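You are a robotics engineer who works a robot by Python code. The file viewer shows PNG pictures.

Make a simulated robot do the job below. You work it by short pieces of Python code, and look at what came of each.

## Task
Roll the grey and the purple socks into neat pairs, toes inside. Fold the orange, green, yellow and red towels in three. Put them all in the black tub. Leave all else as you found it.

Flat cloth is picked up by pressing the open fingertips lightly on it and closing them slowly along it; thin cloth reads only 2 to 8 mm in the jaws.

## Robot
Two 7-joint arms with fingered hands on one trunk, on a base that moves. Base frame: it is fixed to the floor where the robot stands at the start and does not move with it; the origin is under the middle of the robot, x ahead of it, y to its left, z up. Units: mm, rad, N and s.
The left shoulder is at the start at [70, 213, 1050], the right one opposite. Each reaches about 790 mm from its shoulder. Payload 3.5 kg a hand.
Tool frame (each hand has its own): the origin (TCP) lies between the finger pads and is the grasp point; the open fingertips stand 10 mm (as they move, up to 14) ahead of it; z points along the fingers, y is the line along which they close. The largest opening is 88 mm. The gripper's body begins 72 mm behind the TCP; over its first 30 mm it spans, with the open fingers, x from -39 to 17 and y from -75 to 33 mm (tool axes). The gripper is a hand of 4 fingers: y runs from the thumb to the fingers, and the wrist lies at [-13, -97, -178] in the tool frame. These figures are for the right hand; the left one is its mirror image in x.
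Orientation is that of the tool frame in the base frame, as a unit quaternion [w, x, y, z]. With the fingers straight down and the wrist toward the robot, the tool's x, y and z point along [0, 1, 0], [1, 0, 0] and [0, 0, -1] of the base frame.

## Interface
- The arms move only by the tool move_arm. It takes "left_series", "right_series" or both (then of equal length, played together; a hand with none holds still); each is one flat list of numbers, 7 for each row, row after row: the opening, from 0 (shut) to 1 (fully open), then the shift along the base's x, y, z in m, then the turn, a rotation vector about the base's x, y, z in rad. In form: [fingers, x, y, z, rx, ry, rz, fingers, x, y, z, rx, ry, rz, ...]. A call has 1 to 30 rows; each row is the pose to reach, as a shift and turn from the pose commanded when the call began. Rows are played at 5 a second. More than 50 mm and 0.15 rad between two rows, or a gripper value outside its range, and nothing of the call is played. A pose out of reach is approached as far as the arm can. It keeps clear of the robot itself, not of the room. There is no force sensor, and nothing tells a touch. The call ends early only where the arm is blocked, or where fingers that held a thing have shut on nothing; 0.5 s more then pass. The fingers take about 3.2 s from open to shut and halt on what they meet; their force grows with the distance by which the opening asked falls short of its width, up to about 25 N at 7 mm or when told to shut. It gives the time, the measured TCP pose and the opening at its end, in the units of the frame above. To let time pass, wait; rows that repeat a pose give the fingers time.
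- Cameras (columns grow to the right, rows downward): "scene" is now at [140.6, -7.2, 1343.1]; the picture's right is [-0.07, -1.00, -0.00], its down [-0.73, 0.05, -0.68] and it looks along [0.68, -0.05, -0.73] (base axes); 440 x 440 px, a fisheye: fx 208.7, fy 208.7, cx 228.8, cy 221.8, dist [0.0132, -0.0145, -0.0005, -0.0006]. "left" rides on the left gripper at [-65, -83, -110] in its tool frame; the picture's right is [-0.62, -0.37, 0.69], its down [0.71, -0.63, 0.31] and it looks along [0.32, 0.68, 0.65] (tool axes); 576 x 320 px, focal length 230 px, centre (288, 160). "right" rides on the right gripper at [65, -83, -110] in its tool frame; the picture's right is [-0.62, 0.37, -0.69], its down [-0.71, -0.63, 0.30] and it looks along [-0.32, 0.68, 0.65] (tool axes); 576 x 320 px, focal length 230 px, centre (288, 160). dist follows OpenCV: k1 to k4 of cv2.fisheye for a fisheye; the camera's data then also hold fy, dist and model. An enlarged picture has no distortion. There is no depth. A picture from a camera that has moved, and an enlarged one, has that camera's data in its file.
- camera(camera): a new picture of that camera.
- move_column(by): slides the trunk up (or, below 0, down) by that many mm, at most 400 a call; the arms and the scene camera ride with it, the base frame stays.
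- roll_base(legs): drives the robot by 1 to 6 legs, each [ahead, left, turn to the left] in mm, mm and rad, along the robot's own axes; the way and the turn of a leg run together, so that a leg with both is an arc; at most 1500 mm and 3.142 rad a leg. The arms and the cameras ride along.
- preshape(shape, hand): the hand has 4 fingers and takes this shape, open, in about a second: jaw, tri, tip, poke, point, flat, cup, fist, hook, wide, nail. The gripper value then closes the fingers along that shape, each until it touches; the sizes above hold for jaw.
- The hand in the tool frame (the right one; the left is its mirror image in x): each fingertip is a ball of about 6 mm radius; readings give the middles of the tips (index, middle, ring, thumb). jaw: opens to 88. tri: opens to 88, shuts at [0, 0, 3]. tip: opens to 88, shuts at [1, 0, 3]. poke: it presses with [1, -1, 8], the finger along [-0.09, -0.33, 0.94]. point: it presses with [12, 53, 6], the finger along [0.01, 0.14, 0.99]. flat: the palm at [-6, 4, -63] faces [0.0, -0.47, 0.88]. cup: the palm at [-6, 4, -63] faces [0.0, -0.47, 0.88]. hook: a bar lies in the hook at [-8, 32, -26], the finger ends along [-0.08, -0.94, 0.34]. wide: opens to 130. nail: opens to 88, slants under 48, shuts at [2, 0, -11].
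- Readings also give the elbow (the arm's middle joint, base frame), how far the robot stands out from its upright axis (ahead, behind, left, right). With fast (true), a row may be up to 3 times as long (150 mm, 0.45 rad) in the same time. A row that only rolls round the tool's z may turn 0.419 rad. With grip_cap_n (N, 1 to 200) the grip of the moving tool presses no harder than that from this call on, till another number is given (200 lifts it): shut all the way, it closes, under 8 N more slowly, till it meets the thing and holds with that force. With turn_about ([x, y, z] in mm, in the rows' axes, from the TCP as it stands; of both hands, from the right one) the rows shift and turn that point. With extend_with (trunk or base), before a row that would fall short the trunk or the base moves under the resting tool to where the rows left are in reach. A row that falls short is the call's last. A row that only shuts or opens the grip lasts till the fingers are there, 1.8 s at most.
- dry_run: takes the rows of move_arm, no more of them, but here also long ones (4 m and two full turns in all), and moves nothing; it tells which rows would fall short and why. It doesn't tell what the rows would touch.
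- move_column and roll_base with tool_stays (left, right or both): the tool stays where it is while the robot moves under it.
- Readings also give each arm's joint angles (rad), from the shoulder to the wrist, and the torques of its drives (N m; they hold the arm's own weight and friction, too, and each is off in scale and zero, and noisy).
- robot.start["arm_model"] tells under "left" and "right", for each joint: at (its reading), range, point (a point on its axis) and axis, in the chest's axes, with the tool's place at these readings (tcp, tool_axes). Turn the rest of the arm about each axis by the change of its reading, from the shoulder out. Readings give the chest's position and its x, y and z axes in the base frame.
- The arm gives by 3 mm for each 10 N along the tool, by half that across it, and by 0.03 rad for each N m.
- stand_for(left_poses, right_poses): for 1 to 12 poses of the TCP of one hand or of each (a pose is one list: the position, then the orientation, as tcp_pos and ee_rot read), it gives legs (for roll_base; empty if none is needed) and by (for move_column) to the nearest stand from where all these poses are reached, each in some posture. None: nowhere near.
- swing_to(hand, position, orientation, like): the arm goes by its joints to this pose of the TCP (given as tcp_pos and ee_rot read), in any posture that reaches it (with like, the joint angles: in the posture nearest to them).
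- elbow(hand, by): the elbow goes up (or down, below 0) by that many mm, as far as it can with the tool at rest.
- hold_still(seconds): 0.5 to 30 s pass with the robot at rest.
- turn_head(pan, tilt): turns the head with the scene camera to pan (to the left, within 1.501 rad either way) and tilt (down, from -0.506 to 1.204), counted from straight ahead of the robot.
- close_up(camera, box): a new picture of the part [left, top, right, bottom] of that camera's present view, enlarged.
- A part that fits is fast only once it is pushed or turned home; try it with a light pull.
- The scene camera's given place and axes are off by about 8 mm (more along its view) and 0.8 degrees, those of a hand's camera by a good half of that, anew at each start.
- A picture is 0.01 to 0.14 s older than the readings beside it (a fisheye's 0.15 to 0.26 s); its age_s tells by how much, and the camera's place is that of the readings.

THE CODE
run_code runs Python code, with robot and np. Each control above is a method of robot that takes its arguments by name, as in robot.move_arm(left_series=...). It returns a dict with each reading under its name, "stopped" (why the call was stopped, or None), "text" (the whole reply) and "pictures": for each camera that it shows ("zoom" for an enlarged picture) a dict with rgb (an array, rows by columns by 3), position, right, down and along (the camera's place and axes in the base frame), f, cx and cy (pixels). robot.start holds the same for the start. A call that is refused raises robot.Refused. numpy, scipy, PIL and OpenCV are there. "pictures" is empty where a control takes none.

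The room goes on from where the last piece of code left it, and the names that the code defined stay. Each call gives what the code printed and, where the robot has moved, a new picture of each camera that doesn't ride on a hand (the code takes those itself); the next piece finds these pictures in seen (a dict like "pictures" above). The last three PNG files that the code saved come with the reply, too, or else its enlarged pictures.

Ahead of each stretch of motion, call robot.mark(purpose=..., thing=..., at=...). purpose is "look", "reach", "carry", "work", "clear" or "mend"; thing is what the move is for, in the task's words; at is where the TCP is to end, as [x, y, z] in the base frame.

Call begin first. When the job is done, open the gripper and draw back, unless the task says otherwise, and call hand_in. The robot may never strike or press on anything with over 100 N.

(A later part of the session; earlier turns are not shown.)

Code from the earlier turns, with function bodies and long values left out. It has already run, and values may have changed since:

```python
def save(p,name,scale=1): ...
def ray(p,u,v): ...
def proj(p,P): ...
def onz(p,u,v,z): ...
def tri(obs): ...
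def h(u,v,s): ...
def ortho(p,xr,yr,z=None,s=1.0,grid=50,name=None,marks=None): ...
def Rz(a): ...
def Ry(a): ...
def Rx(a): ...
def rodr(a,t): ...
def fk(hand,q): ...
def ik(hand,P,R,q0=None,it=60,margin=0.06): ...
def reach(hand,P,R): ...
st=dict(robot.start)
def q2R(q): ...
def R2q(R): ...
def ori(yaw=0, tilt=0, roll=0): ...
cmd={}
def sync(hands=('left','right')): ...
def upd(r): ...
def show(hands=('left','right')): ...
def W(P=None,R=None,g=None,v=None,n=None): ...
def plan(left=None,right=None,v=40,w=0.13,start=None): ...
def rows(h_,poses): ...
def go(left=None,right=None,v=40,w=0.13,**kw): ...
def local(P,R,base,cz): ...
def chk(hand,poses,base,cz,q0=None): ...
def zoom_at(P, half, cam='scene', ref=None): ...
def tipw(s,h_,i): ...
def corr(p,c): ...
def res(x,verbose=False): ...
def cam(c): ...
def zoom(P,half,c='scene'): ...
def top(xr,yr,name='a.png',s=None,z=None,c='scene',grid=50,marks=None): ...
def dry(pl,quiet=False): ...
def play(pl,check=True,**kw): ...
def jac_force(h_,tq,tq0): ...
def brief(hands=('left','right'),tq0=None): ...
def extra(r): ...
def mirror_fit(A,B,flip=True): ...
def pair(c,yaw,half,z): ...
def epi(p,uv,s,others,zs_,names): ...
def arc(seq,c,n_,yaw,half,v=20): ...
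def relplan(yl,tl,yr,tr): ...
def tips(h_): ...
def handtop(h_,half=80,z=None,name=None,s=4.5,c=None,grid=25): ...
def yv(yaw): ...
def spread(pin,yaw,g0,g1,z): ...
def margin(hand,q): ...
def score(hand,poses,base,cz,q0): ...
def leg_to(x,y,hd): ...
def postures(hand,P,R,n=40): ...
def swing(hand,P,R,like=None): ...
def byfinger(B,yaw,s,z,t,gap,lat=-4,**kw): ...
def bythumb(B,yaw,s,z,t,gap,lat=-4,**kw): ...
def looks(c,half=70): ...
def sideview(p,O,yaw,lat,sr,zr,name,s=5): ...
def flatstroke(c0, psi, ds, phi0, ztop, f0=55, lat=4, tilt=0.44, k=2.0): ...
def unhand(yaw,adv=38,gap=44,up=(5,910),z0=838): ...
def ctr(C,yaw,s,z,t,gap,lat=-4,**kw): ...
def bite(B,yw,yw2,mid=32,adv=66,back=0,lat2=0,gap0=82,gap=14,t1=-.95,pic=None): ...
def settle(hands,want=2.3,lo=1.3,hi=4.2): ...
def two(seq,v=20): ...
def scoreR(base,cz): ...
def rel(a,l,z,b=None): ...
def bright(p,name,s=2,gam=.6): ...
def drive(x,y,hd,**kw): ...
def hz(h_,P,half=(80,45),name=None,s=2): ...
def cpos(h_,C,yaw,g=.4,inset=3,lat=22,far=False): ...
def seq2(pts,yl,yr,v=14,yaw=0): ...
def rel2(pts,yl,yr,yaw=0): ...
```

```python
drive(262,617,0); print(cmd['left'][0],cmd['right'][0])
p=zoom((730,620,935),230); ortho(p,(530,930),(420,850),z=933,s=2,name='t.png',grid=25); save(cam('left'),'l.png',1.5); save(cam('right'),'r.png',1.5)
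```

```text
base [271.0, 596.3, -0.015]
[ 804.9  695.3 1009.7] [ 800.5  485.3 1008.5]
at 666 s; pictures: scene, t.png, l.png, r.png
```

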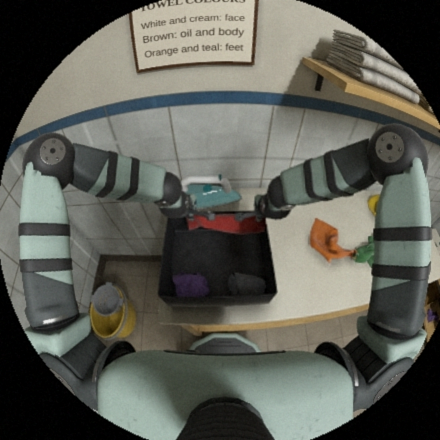

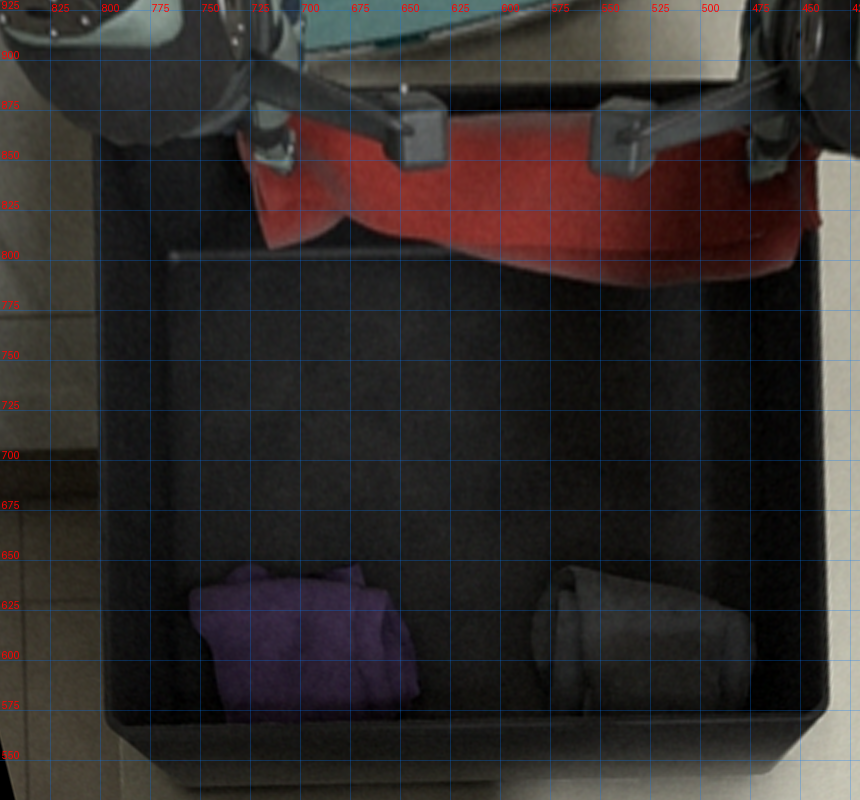

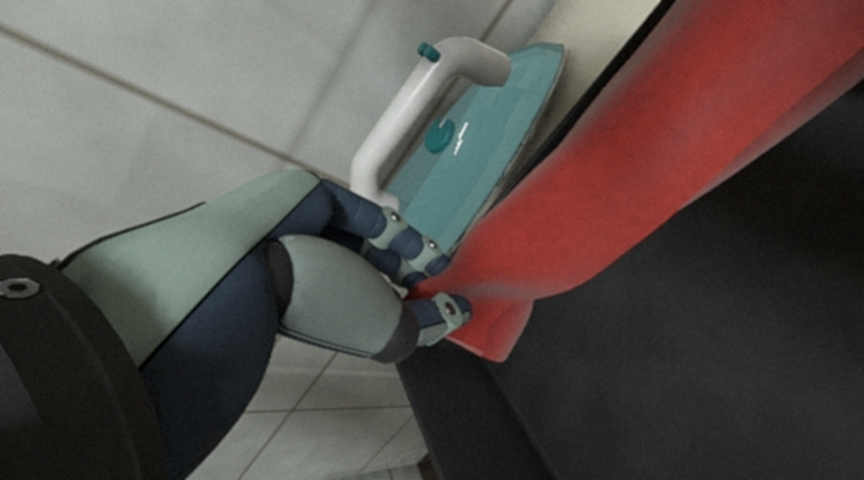

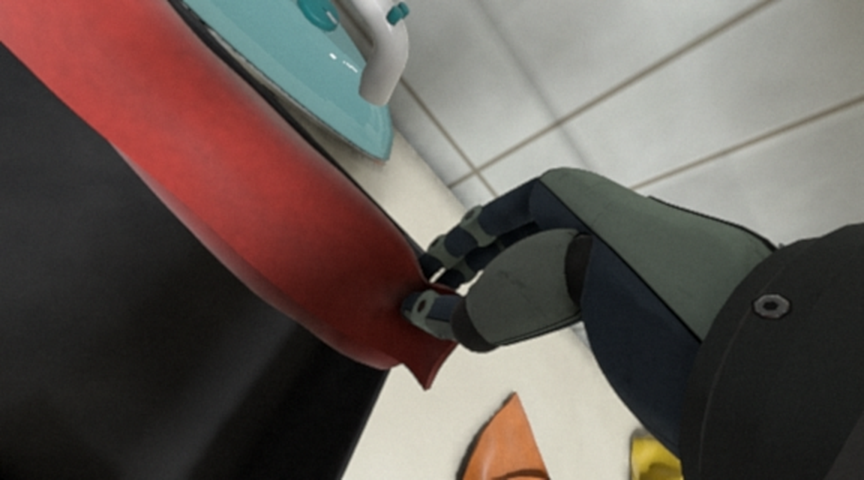

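```python
def both(pts,yl,yr,dx=0,yaw=0):
    Ls=[];Rs=[]
    for x,z,t,kw in pts:
        Ls.append(W((x,yl,z),ori(yaw,t),**kw)); Rs.append(W((x+dx,yr,z),ori(yaw,t),**kw))
    return dict(left=Ls,right=Rs)
go(**both([(802,985,.03,dict(v=25)),(804,880,.05,dict(v=22)),(822,856,.05,dict(v=12)),(827,844,.05,dict(v=10))],723,515)); brief()
save(cam('left'),'l1.png',1.5)
robot.mark(purpose='clear',thing='red towel in the tub',at=[790,723,1000])
go(**both([(826,844,.05,dict(g=.52,n=8)),(822,890,.05,dict(v=16)),(775,1000,.05,dict(v=30))],723,515)); brief()
p=zoom((800,620,830),170); p['rgb']=(255*(p['rgb']/255.)**.7).astype(np.uint8); ortho(p,(670,900),(440,800),z=832,s=2.5,grid=25,name='t.png'); bright(cam('left'),'l.png',1.5); bright(cam('right'),'r.png',1.5)
```

```text
left cmd z 844.0 err [ 0.6 -0.6  2.8] w 8.1 tips z [ 2.7  4.3 -0.7  1.8] y [ 9.5 11.6  5.6 -7.5] 
right cmd z 844.0 err [-0.5  1.5  1.1] w 9.2 tips z [3.6 2.8 0.8 0.5] y [ 9.4 10.5  5.9 -7.5] 
left cmd z 1000.0 err [1.2 1.3 0.1] w 45.6 tips z [2.6 3.1 0.1 2.5] y [ 28.7  28.5  29.2 -29.7] 
right cmd z 1000.0 err [ 0.4  1.5 -0.3] w 46.2 tips z [3.1 4.  0.1 2.8] y [ 29.   28.9  28.8 -30.2]
at 674 s; pictures: scene, t.png, l.png, r.png
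```

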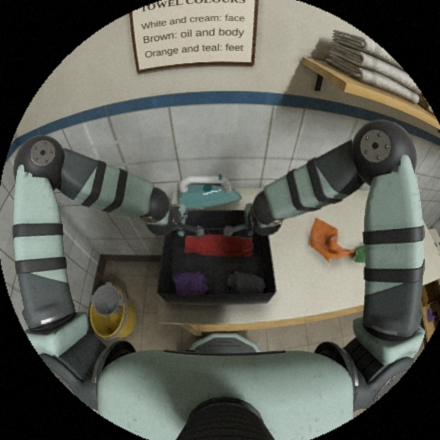

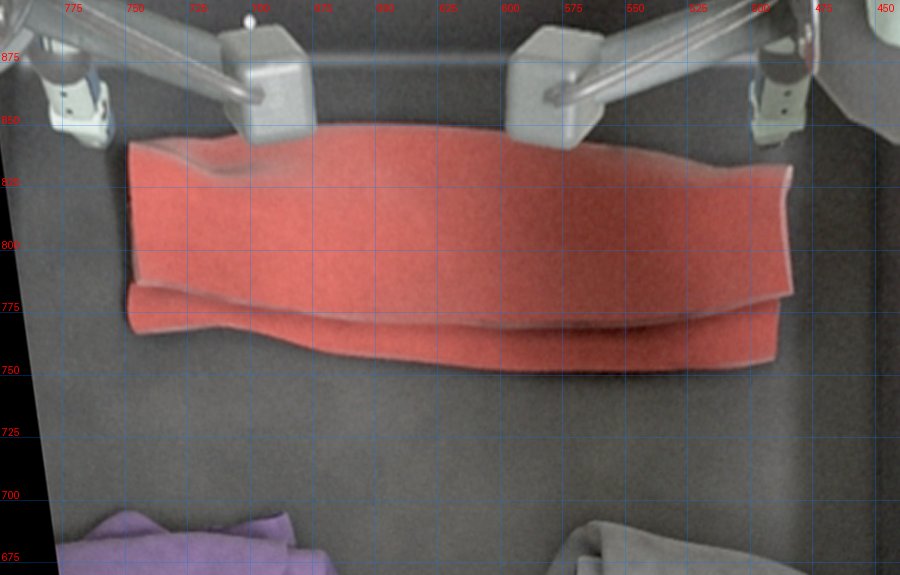

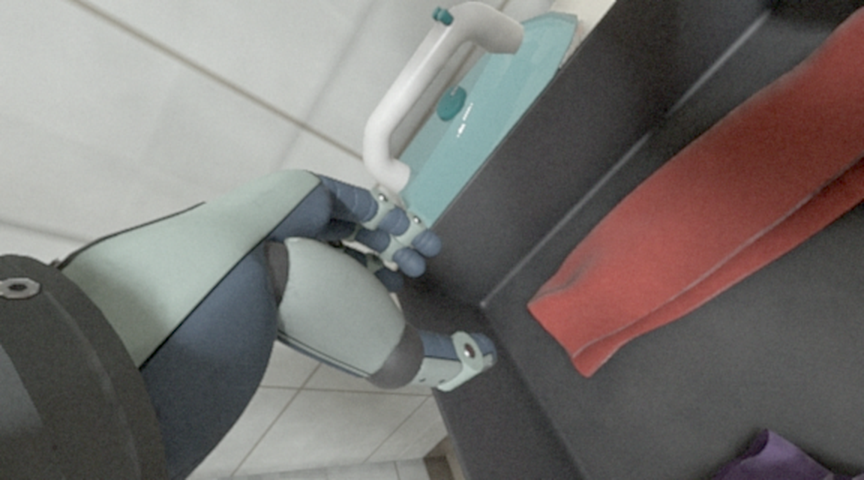

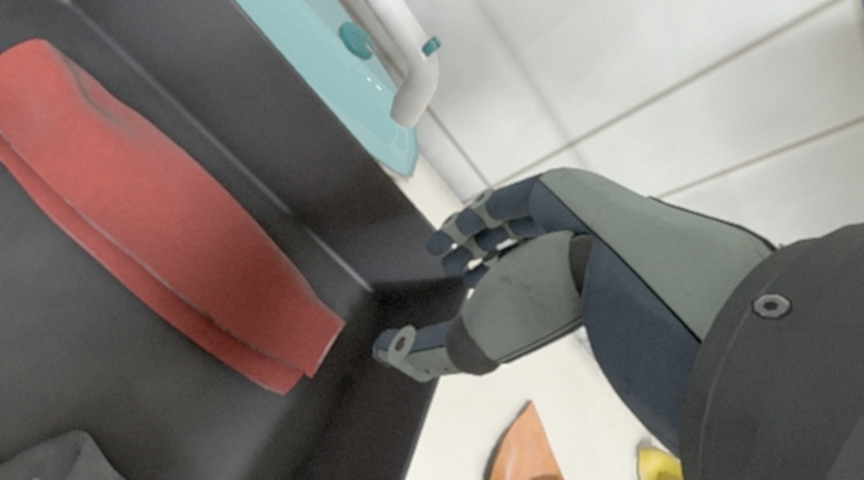

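```python
q=hz('left',(805,735,835),(72,40)); bright(q,'l.png',2,.7); q=hz('right',(800,500,835),(72,40)); bright(q,'r.png',2,.7)
pl=cam('left');pr=cam('right');ps=zoom((800,620,830),170); bright(ps,'a.png',2,.7)
```

```text
at 674 s; pictures: l.png, r.png, a.png
```

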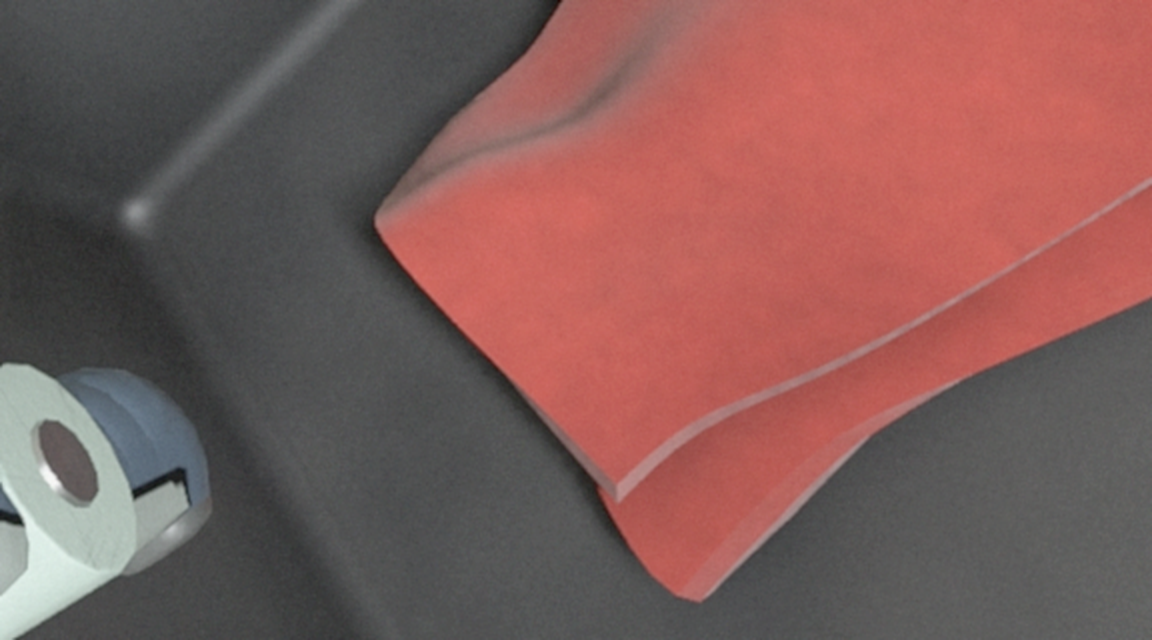

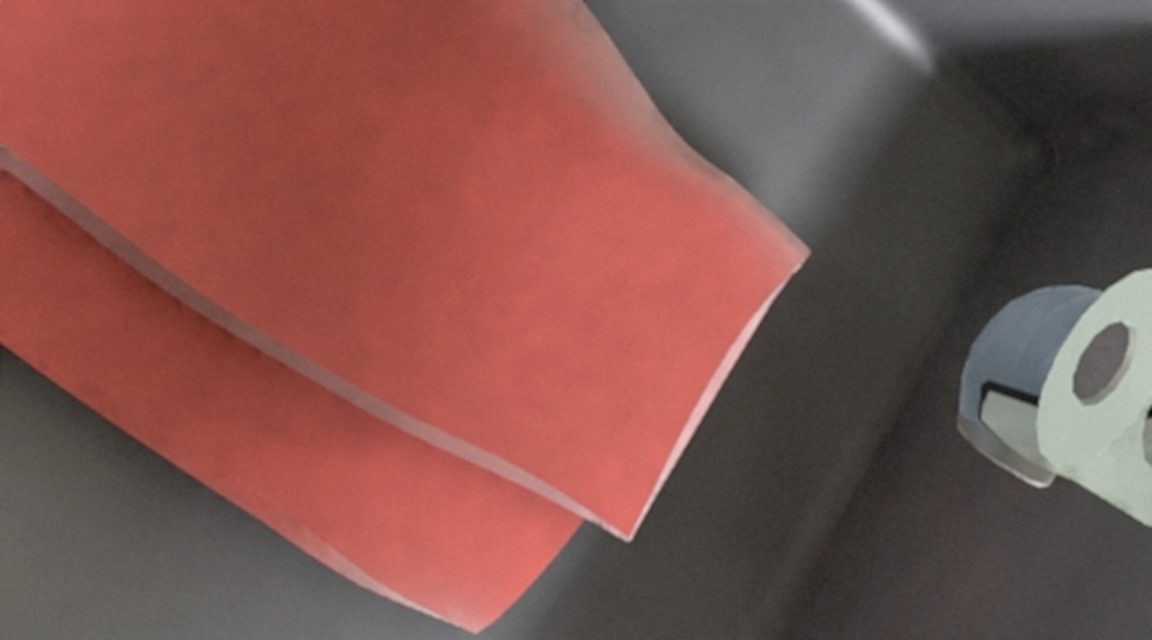

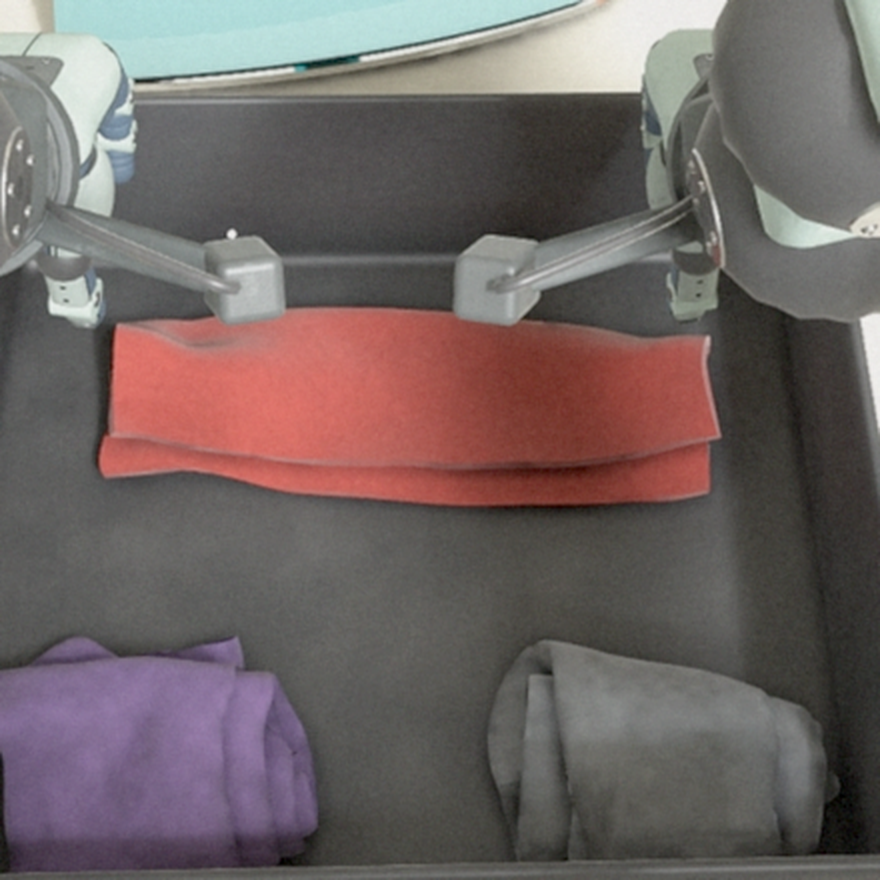

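```python
robot.mark(purpose='work',thing='red towel (smooth and slide into place)',at=[765,718,840])
go(**both([(818,885,0,dict(g=.12,v=25)),(820,855,0,dict(v=14)),(820,839,0,dict(v=8))],718,517,dx=-4)); brief()
go(**both([(764,839,0,dict(v=12))],718,517,dx=-4)); brief()
robot.mark(purpose='clear',thing='red towel in the tub',at=[780,718,1000])
go(**both([(764,880,0,dict(v=16)),(790,1000,.05,dict(v=30,g=.3))],718,517,dx=-4))
p=zoom((780,620,830),170); p['rgb']=(255*(p['rgb']/255.)**.7).astype(np.uint8); ortho(p,(640,900),(440,800),z=832,s=2.5,grid=25,name='t.png'); bright(cam('left'),'l.png',1.5); bright(cam('right'),'r.png',1.5)
```

```text
left cmd z 839.0 err [0.5 0.8 5.5] w 10.5 tips z [4.  2.8 0.4 1.1] y [10.9 11.1 12.  -8.1] 
right cmd z 839.0 err [-0.7  1.5  4.1] w 10.2 tips z [ 3.   3.6 -0.2  2.3] y [ 11.6  10.5  11.1 -12.2] 
left cmd z 839.0 err [3.1 0.5 6.6] w 10.8 tips z [4.  2.8 0.4 3.1] y [ 10.9  11.1  12.  -13.6] 
right cmd z 839.0 err [1.4 1.3 4.5] w 9.4 tips z [ 2.8  3.6 -0.2  3.4] y [ 10.1  10.5  11.1 -11.2]
at 681 s; pictures: scene, t.png, l.png, r.png
```

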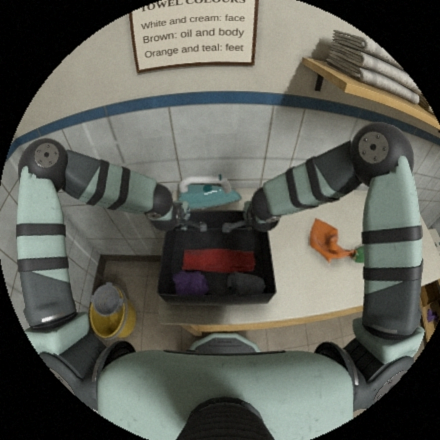

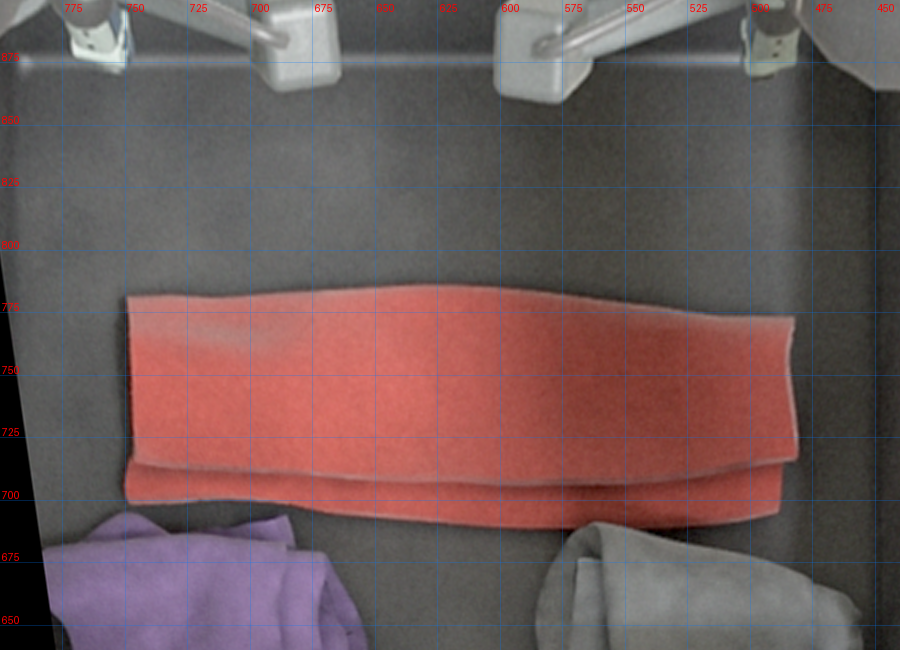

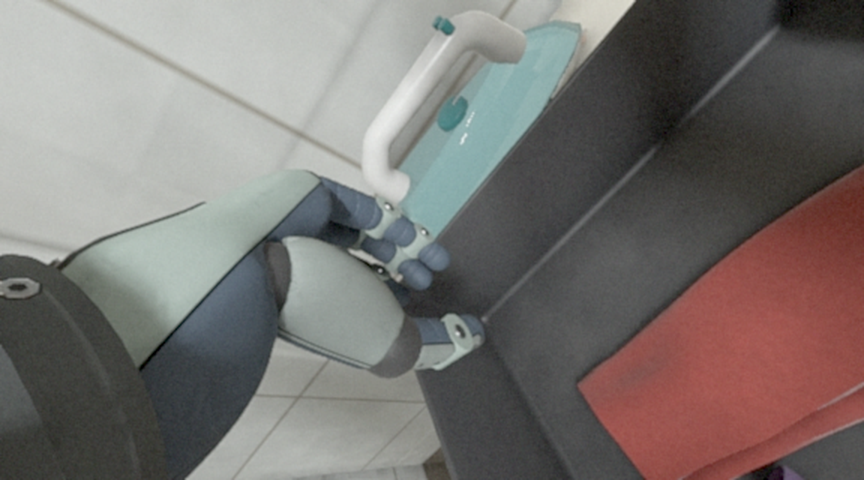

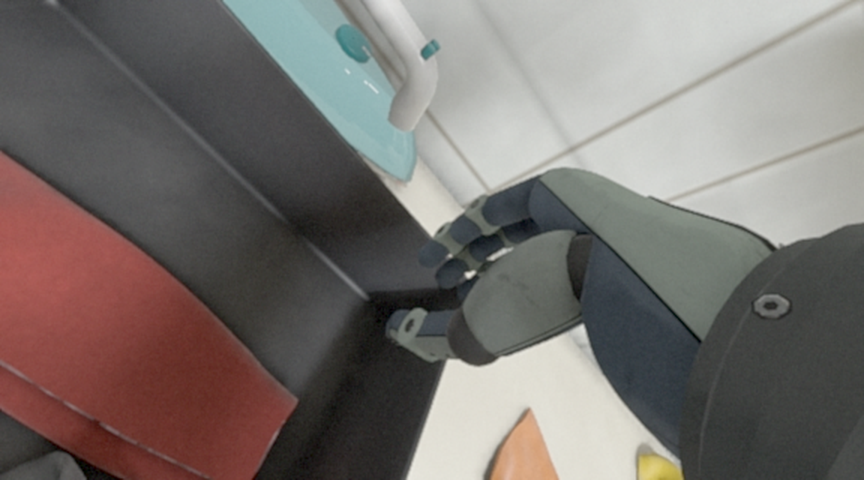

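```python
print(st['robot x, y, heading'], st.keys())
p=cam('scene'); save(p,'s.png',2)
```

```text
[271.0, 596.5, -0.015] dict_keys(['stopped', 'text', 'time_s', 'left_tcp_pos', 'left_ee_rot', 'left_grip_width', 'left_shape', 'left_fingertips', 'left_joint angles', 'left_joint torques', 'left_elbow', 'right_tcp_pos', 'right_ee_rot', 'right_grip_width', 'right_shape', 'right_fingertips', 'right_joint angles', 'right_joint torques', 'right_elbow', 'trunk travel left (down, up)', 'robot x, y, heading', 'stands out', 'chest position', 'chest axes', 'head pan, tilt', 'pictures', 'arm_model', 'right hand out of reach, approached as far as the arm can', "left joints allow a turn about the tool's z of", "right joints allow a turn about the tool's z of"])
at 681 s; pictures: s.png
```

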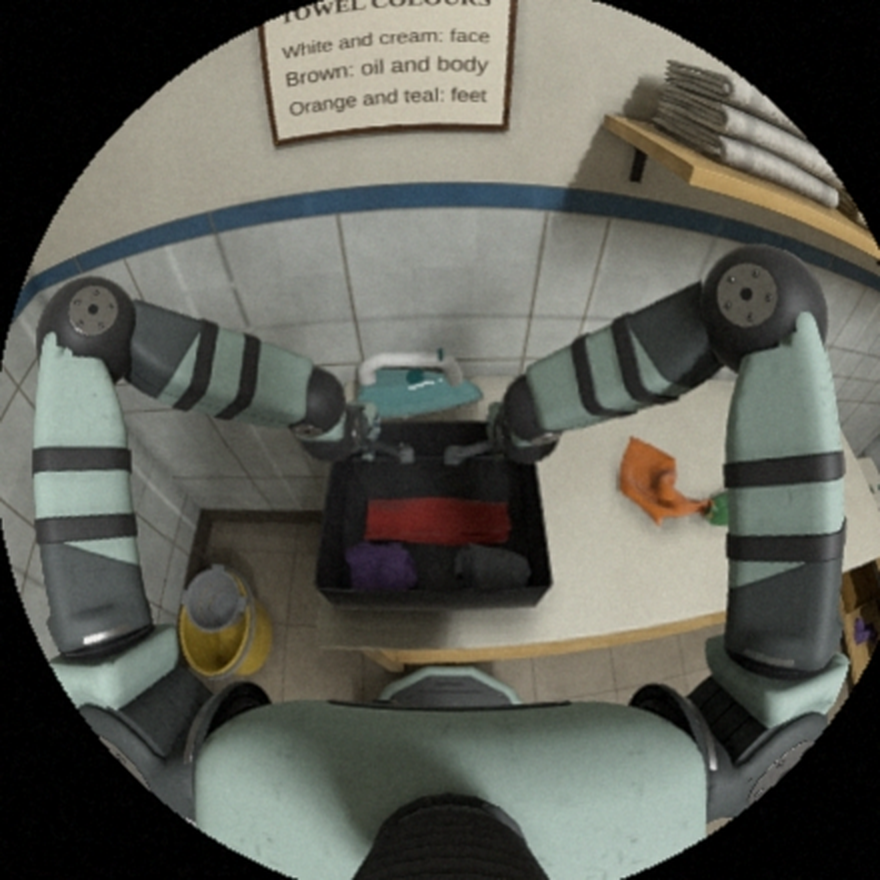

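```python
print(st['left_elbow'],st['right_elbow'],st['stands out'])
robot.mark(purpose='reach',thing='yellow towel',at=[958,-266,850])
drive(272,-420,0.0)
print(cmd['left'][0],cmd['right'][0])
top((820,1140),(-400,-80),'a.png',z=835,grid=25)
top((520,1140),(-680,300),'b.png')
```

```text
[594.1, 870.0, 1403.9] [585.0, 392.1, 1420.0] [570.0, 260.0, 340.0, 280.0]
base [273.4, -407.3, 0.002]
[ 790.7 -280.7  999.5] [ 790.5 -480.  1000.1]
at 686 s; pictures: scene, a.png, b.png
```

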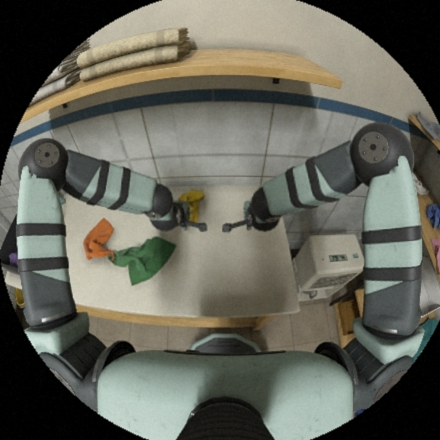

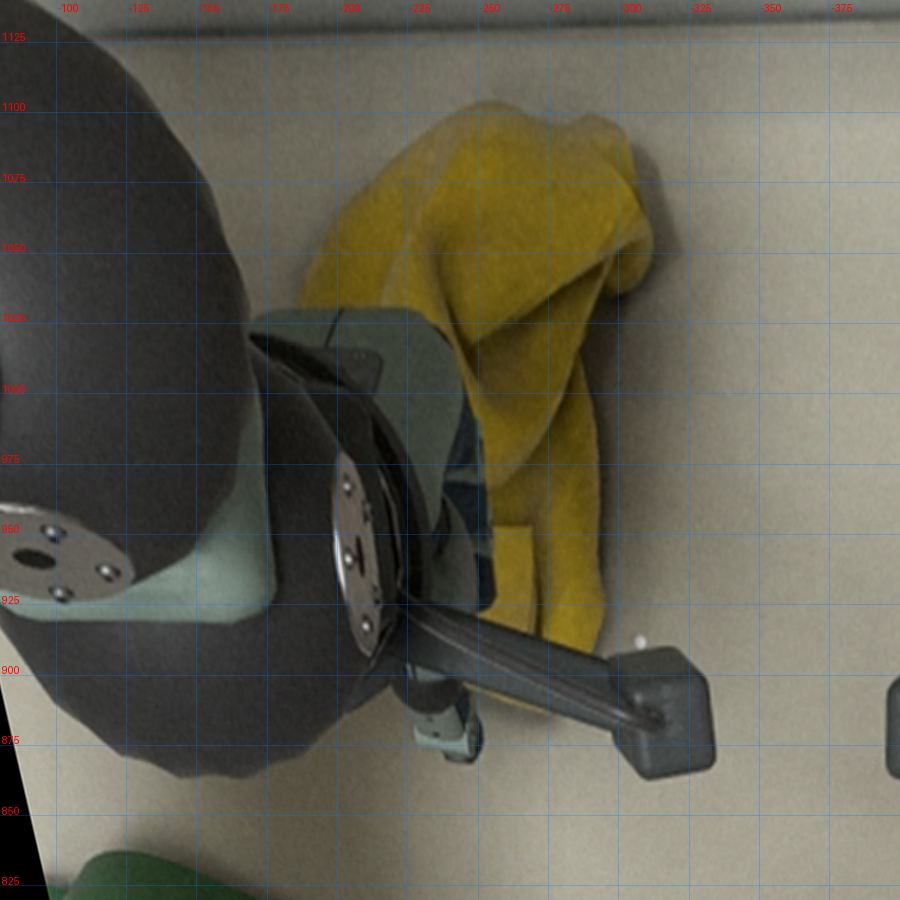

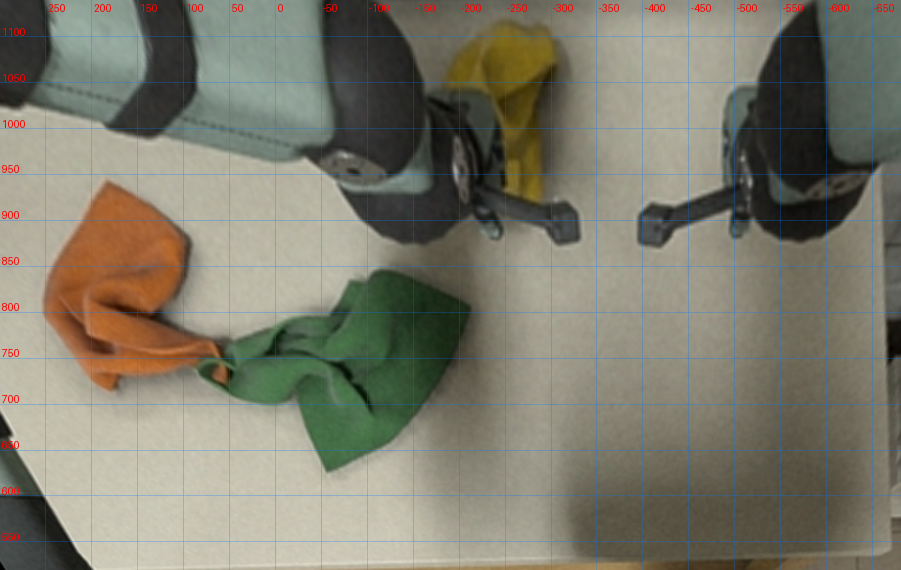

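```python
pl_=cam('left'); pr_=cam('right')
save(pl_,'l.png',1.7)
a=hz('left',(965,-245,835),(90,60),'a.png',2)
b=hz('right',(965,-245,835),(90,60),'b.png',2)
print(a['position'], None if b is None else b['position'])
```

```text
[ 703.9324094  -343.47859117 1101.63512185] [ 698.99305436 -417.68312204 1105.53710663]
at 686 s; pictures: l.png, a.png, b.png
```

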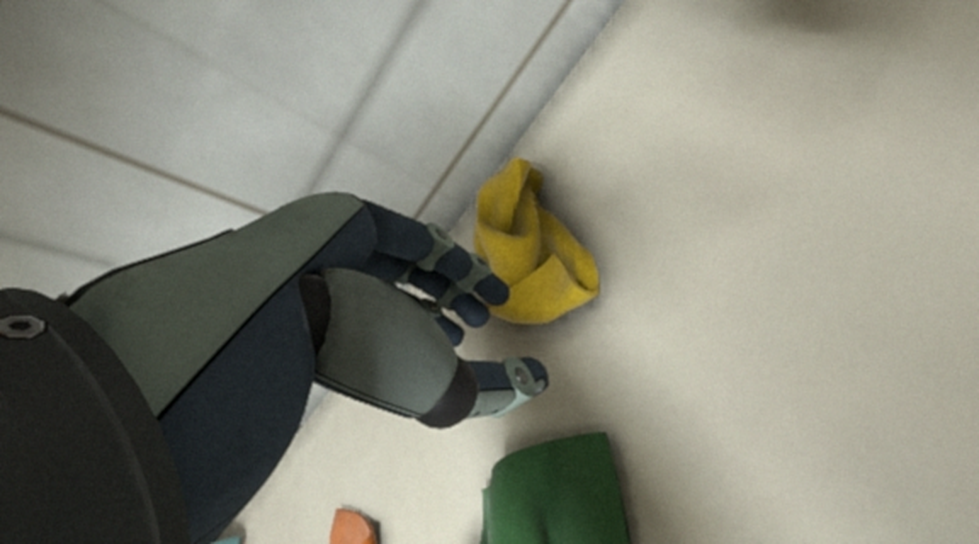

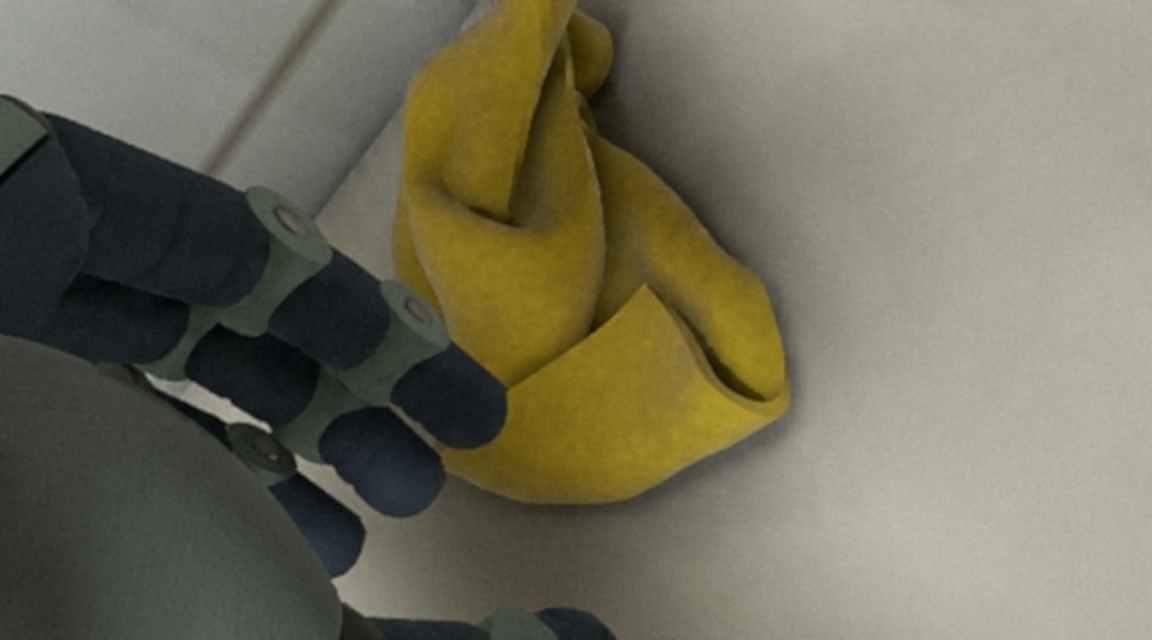

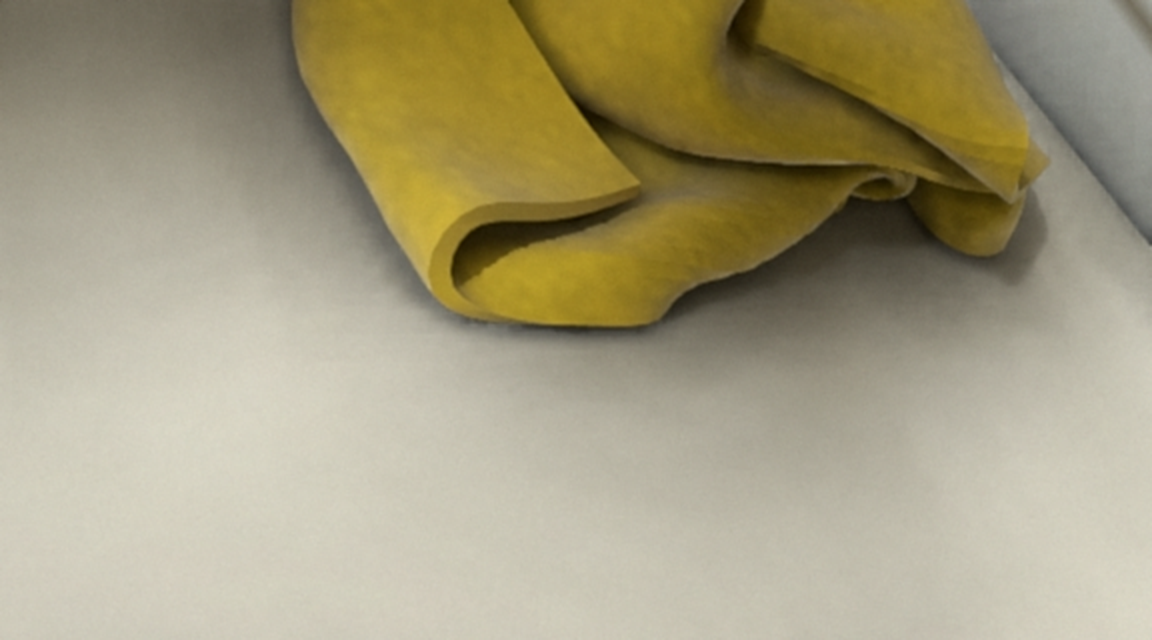

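```python
print(tri([(a,323,142.5),(b,320,93)]))
print('fold inner',tri([(a,384,200),(b,228,140)]))
print('edge meet',tri([(a,296,166),(b,288,52)]))
for z in (830,840): print(z,onz(b,256,0,z).round(),onz(a,254,194,z).round(), onz(a,310,251,z).round(), onz(a,222,226,z).round())
ortho(a,(860,1060),(-340,-140),z=835,s=4.5,grid=25,name='a.png');
```

```text
(array([ 978.9, -262.5,  807.7]), [0.8, 0.8])
fold inner (array([ 918.2, -268.8,  800.9]), [0.2, 0.2])
edge meet (array([ 984.1, -237. ,  805.5]), [1.1, 1.1])
830 [ 967. -226.  830.] [ 973. -211.  830.] [ 908. -224.  830.] [ 975. -178.  830.]
840 [ 957. -233.  840.] [ 963. -215.  840.] [ 901. -228.  840.] [ 965. -184.  840.]
at 686 s; pictures: a.png
```

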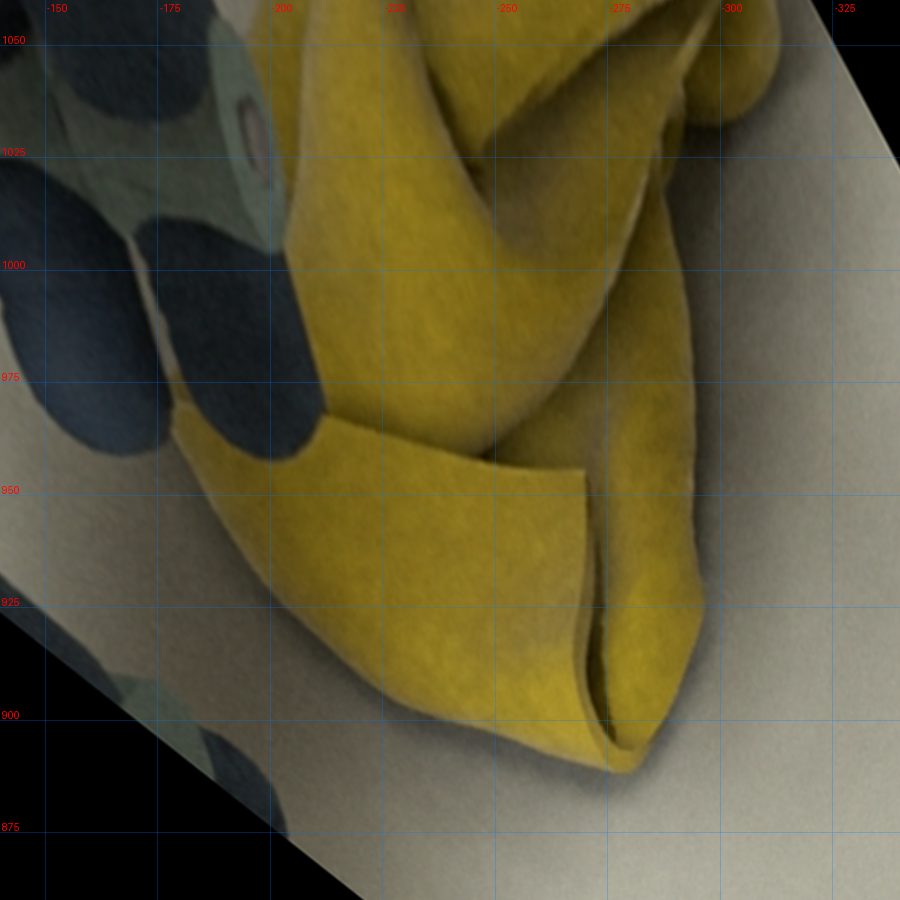

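```python
robot.mark(purpose='reach',thing='yellow towel corner',at=[938,-250,838])
go(left=[W((900,-255,930),ori(-.15,.05),.27),W((936,-250,872),ori(-.2,0),.27)],
   right=[W((760,-520,985),ori(0,.05),.3),W((740,-545,975),ori(0,.05),.3)])
brief(['left'])
p=handtop('left',70,z=833,name='a.png',s=6)
q=hz('left',(950,-255,833),(90,50),'b.png',2)
q2=hz('right',(950,-255,833),(60,35),'c.png',2)
```

```text
left cmd z 872.0 err [ 0.6 -0.4 -0.6] w 23.7 tips z [ 4.2  2.5 -0.4  3.7] y [ 17.1  17.6  19.3 -19.1] 
right out of view 117.02738162374408 -47.83816088882392
at 689 s; pictures: scene, a.png, b.png
```

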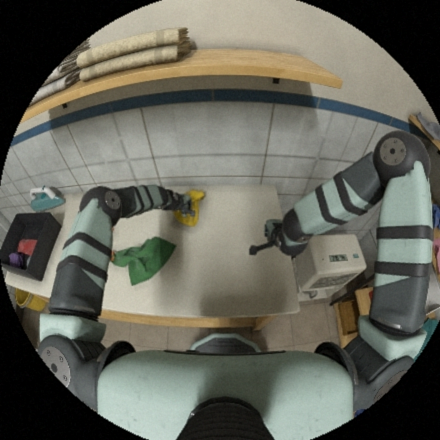

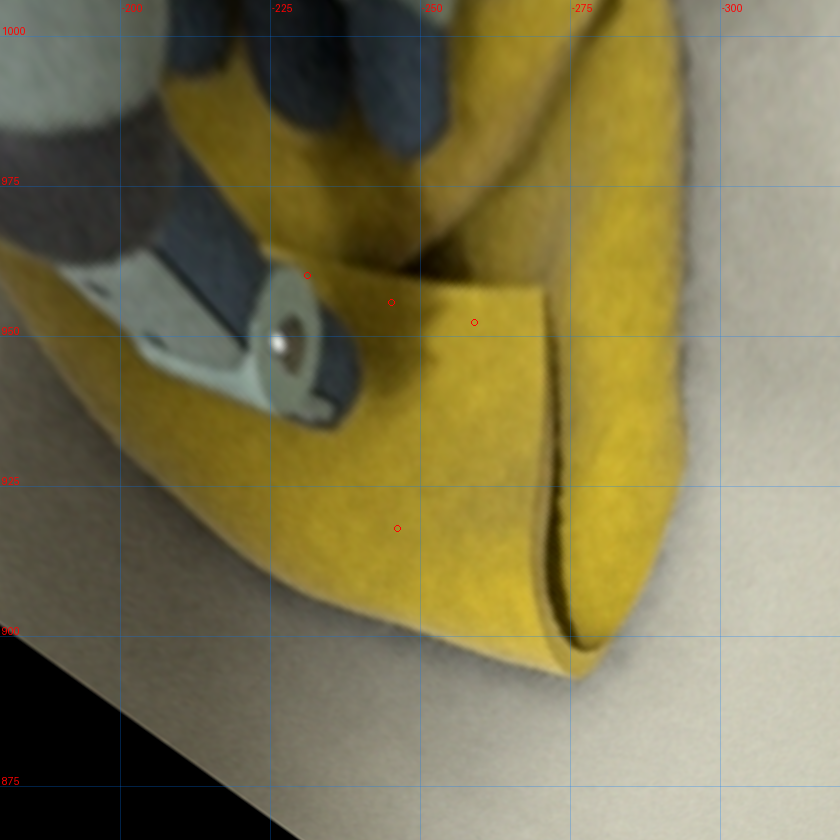

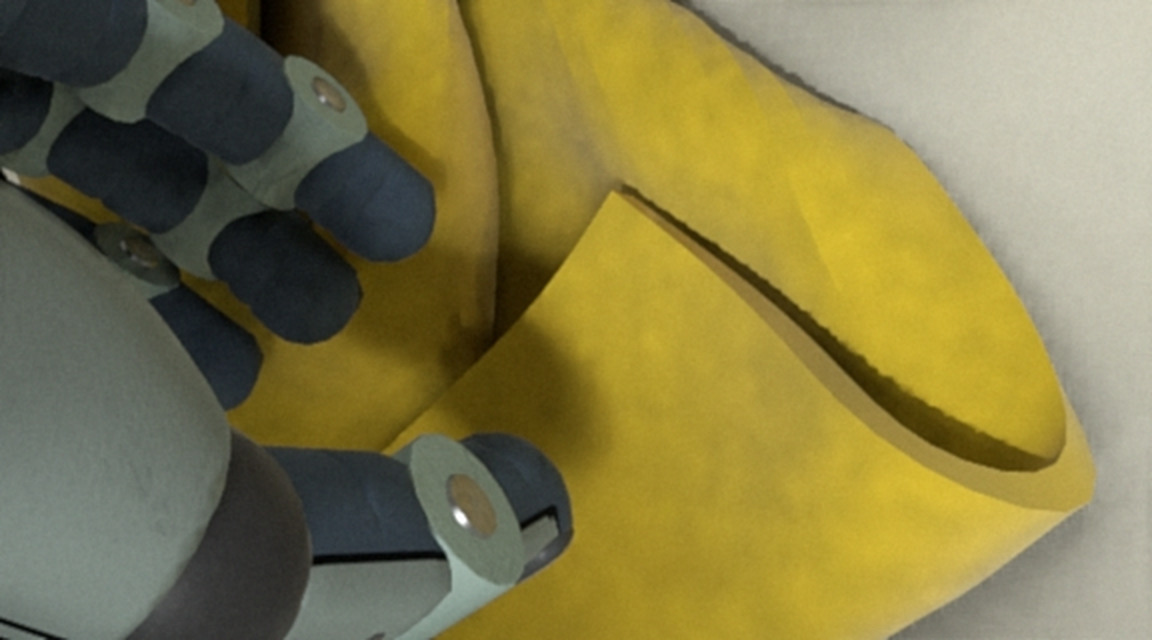

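```python
print(tri([(a,323,142.5),(q,306.5,96)]))
print(tri([(a,296,166),(q,247,172)]))
print(tri([(a,384,201),(q,520,237)]))
```

```text
(array([ 956.5, -269.8,  833.3]), [0.6, 0.6])
(array([ 958.2, -246.4,  834.3]), [0.7, 0.7])
(array([ 900. , -274.5,  826.2]), [0.2, 0.2])
at 689 s; pictures: none, as the robot has not moved
```

```python
go(left=[W((933,-253,850),ori(-.12,0),.27),W((933,-253,837),v=7)])
brief(['left'])
q=hz('left',(945,-255,833),(90,50),'a.png',1.5)
go(left=[W(g=0,n=6),W(n=1)],grip_cap_n=12)
brief(['left'])
q=hz('left',(945,-255,833),(90,50),'b.png',2)
```

```text
left cmd z 837.0 err [ 1.  -0.9  1.6] w 23.7 tips z [ 4.2  2.6 -0.4  1.7] y [ 17.1  17.   19.3 -18.8] 
left cmd z 837.0 err [ 1.  -1.3  1.1] w 10.3 tips z [3.3 2.1 0.7 1.3] y [ 8.4 10.4  6.  -6.5]
at 692 s; pictures: scene, a.png, b.png
```

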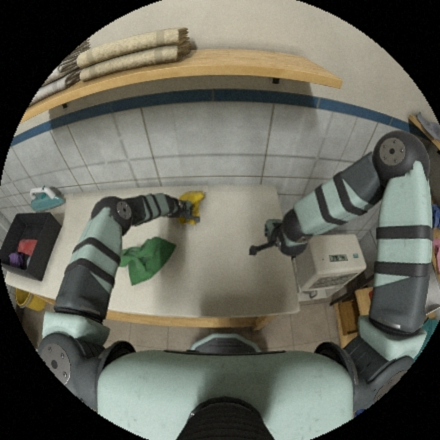

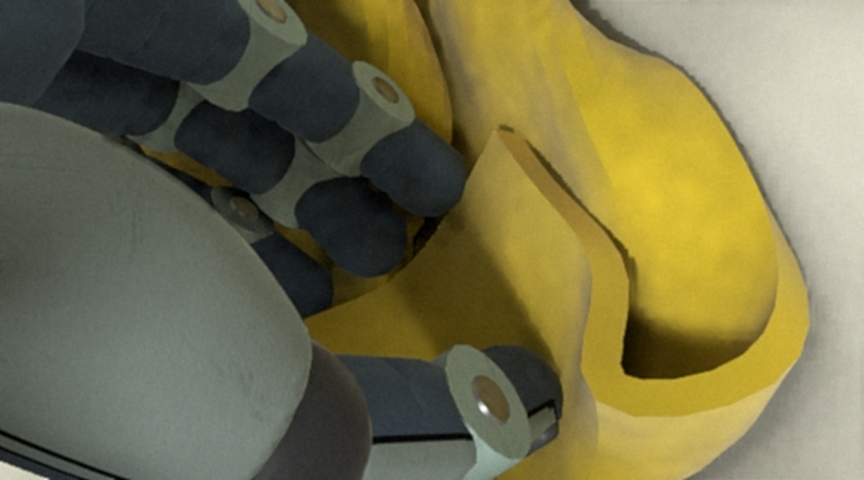

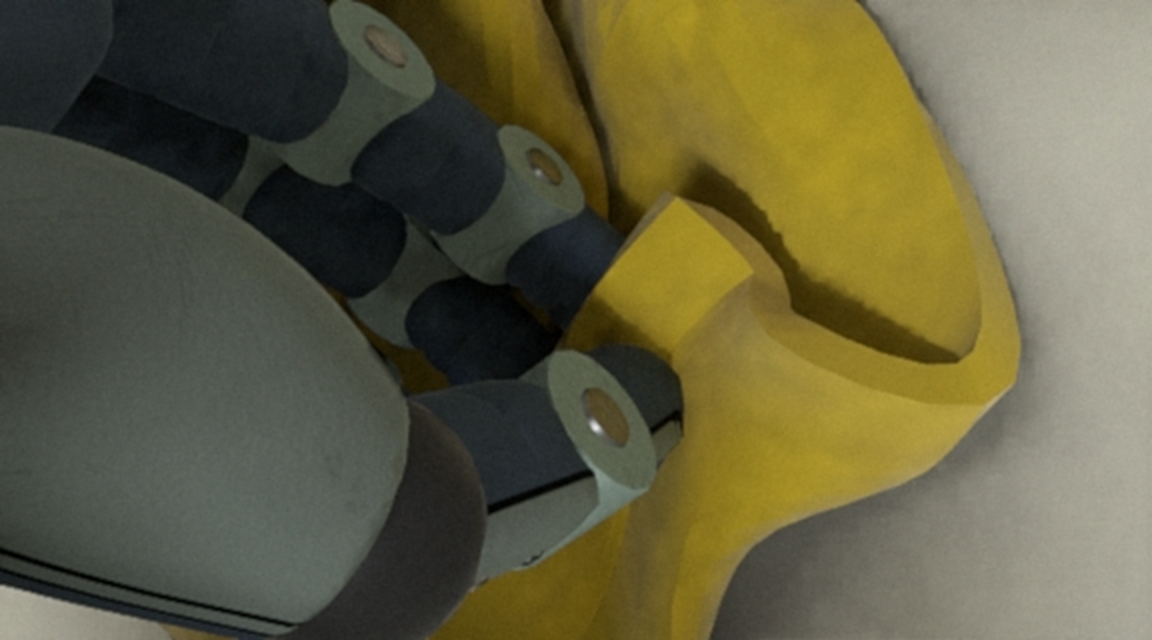

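```python
robot.mark(purpose='work',thing='spread the yellow towel',at=[850,-275,900])
go(left=[W((925,-255,865),v=15),W((880,-268,895),v=25)])
brief(['left'])
q=cam('left'); save(q,'a.png',1.8)
q=zoom((950,-260,850),(170,170)); save(q,'b.png',2)
```

```text
left cmd z 895.0 err [ 0.  -0.4  0.1] w 6.5 tips z [ 3.2  2.4 -0.1  1.6] y [ 8.7  8.1  4.3 -6.6]
at 694 s; pictures: scene, a.png, b.png
```

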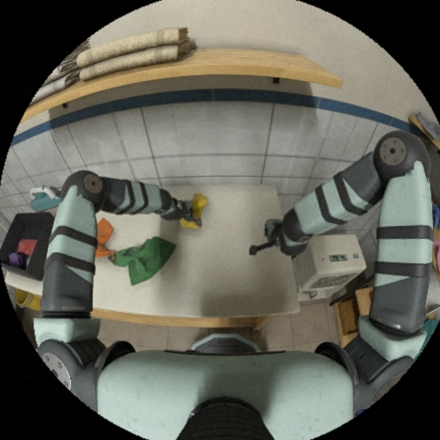

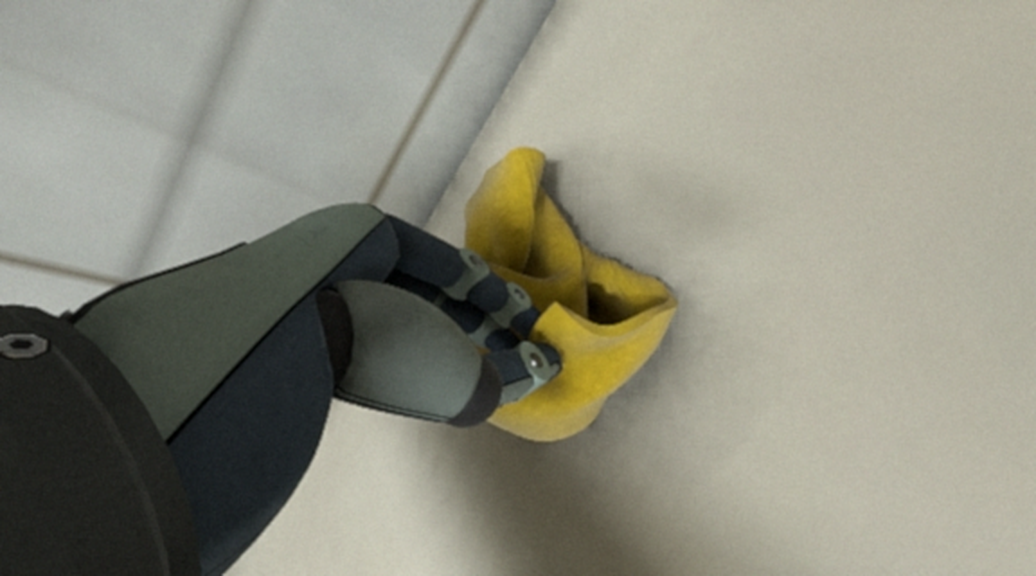

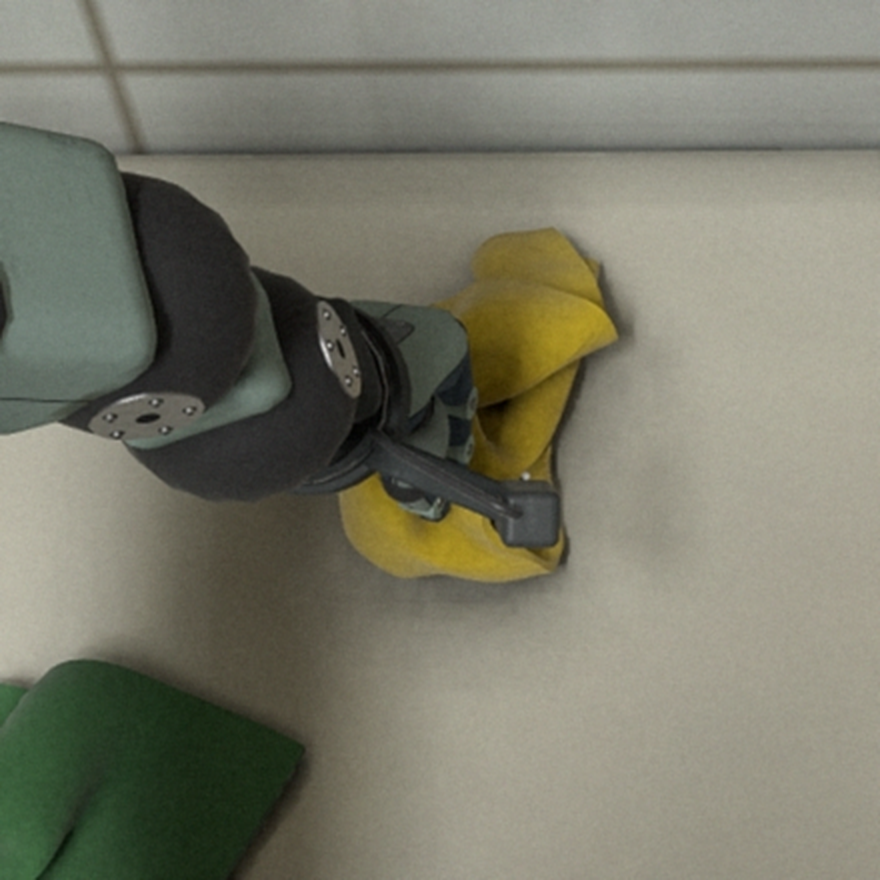

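```python
L=[W((860,-300,990),ori(-.25,.1),v=35),W((850,-400,1110),ori(-.5,.3),v=35),W((850,-500,1170),ori(-.7,.45),v=35)]
R=[W((690,-610,1000),ori(0,.05)),W((640,-680,1020),ori(.1,.1)),W((600,-730,1030),ori(.2,.2))]
print(dry(plan(L,R)))
```

```text
DRY: right hand would fall short: row 6, 7, 8, 9, 10, 11, 12 (row 6: joint 4 at its end (1 is at the shoulder); short by 19.0 mm and 0.017 rad; the last pose is in reach with the trunk moved by -250.0 mm; with extend_with the robot looks for a place from which the rows are in reach)
False
at 694 s; pictures: scene
```

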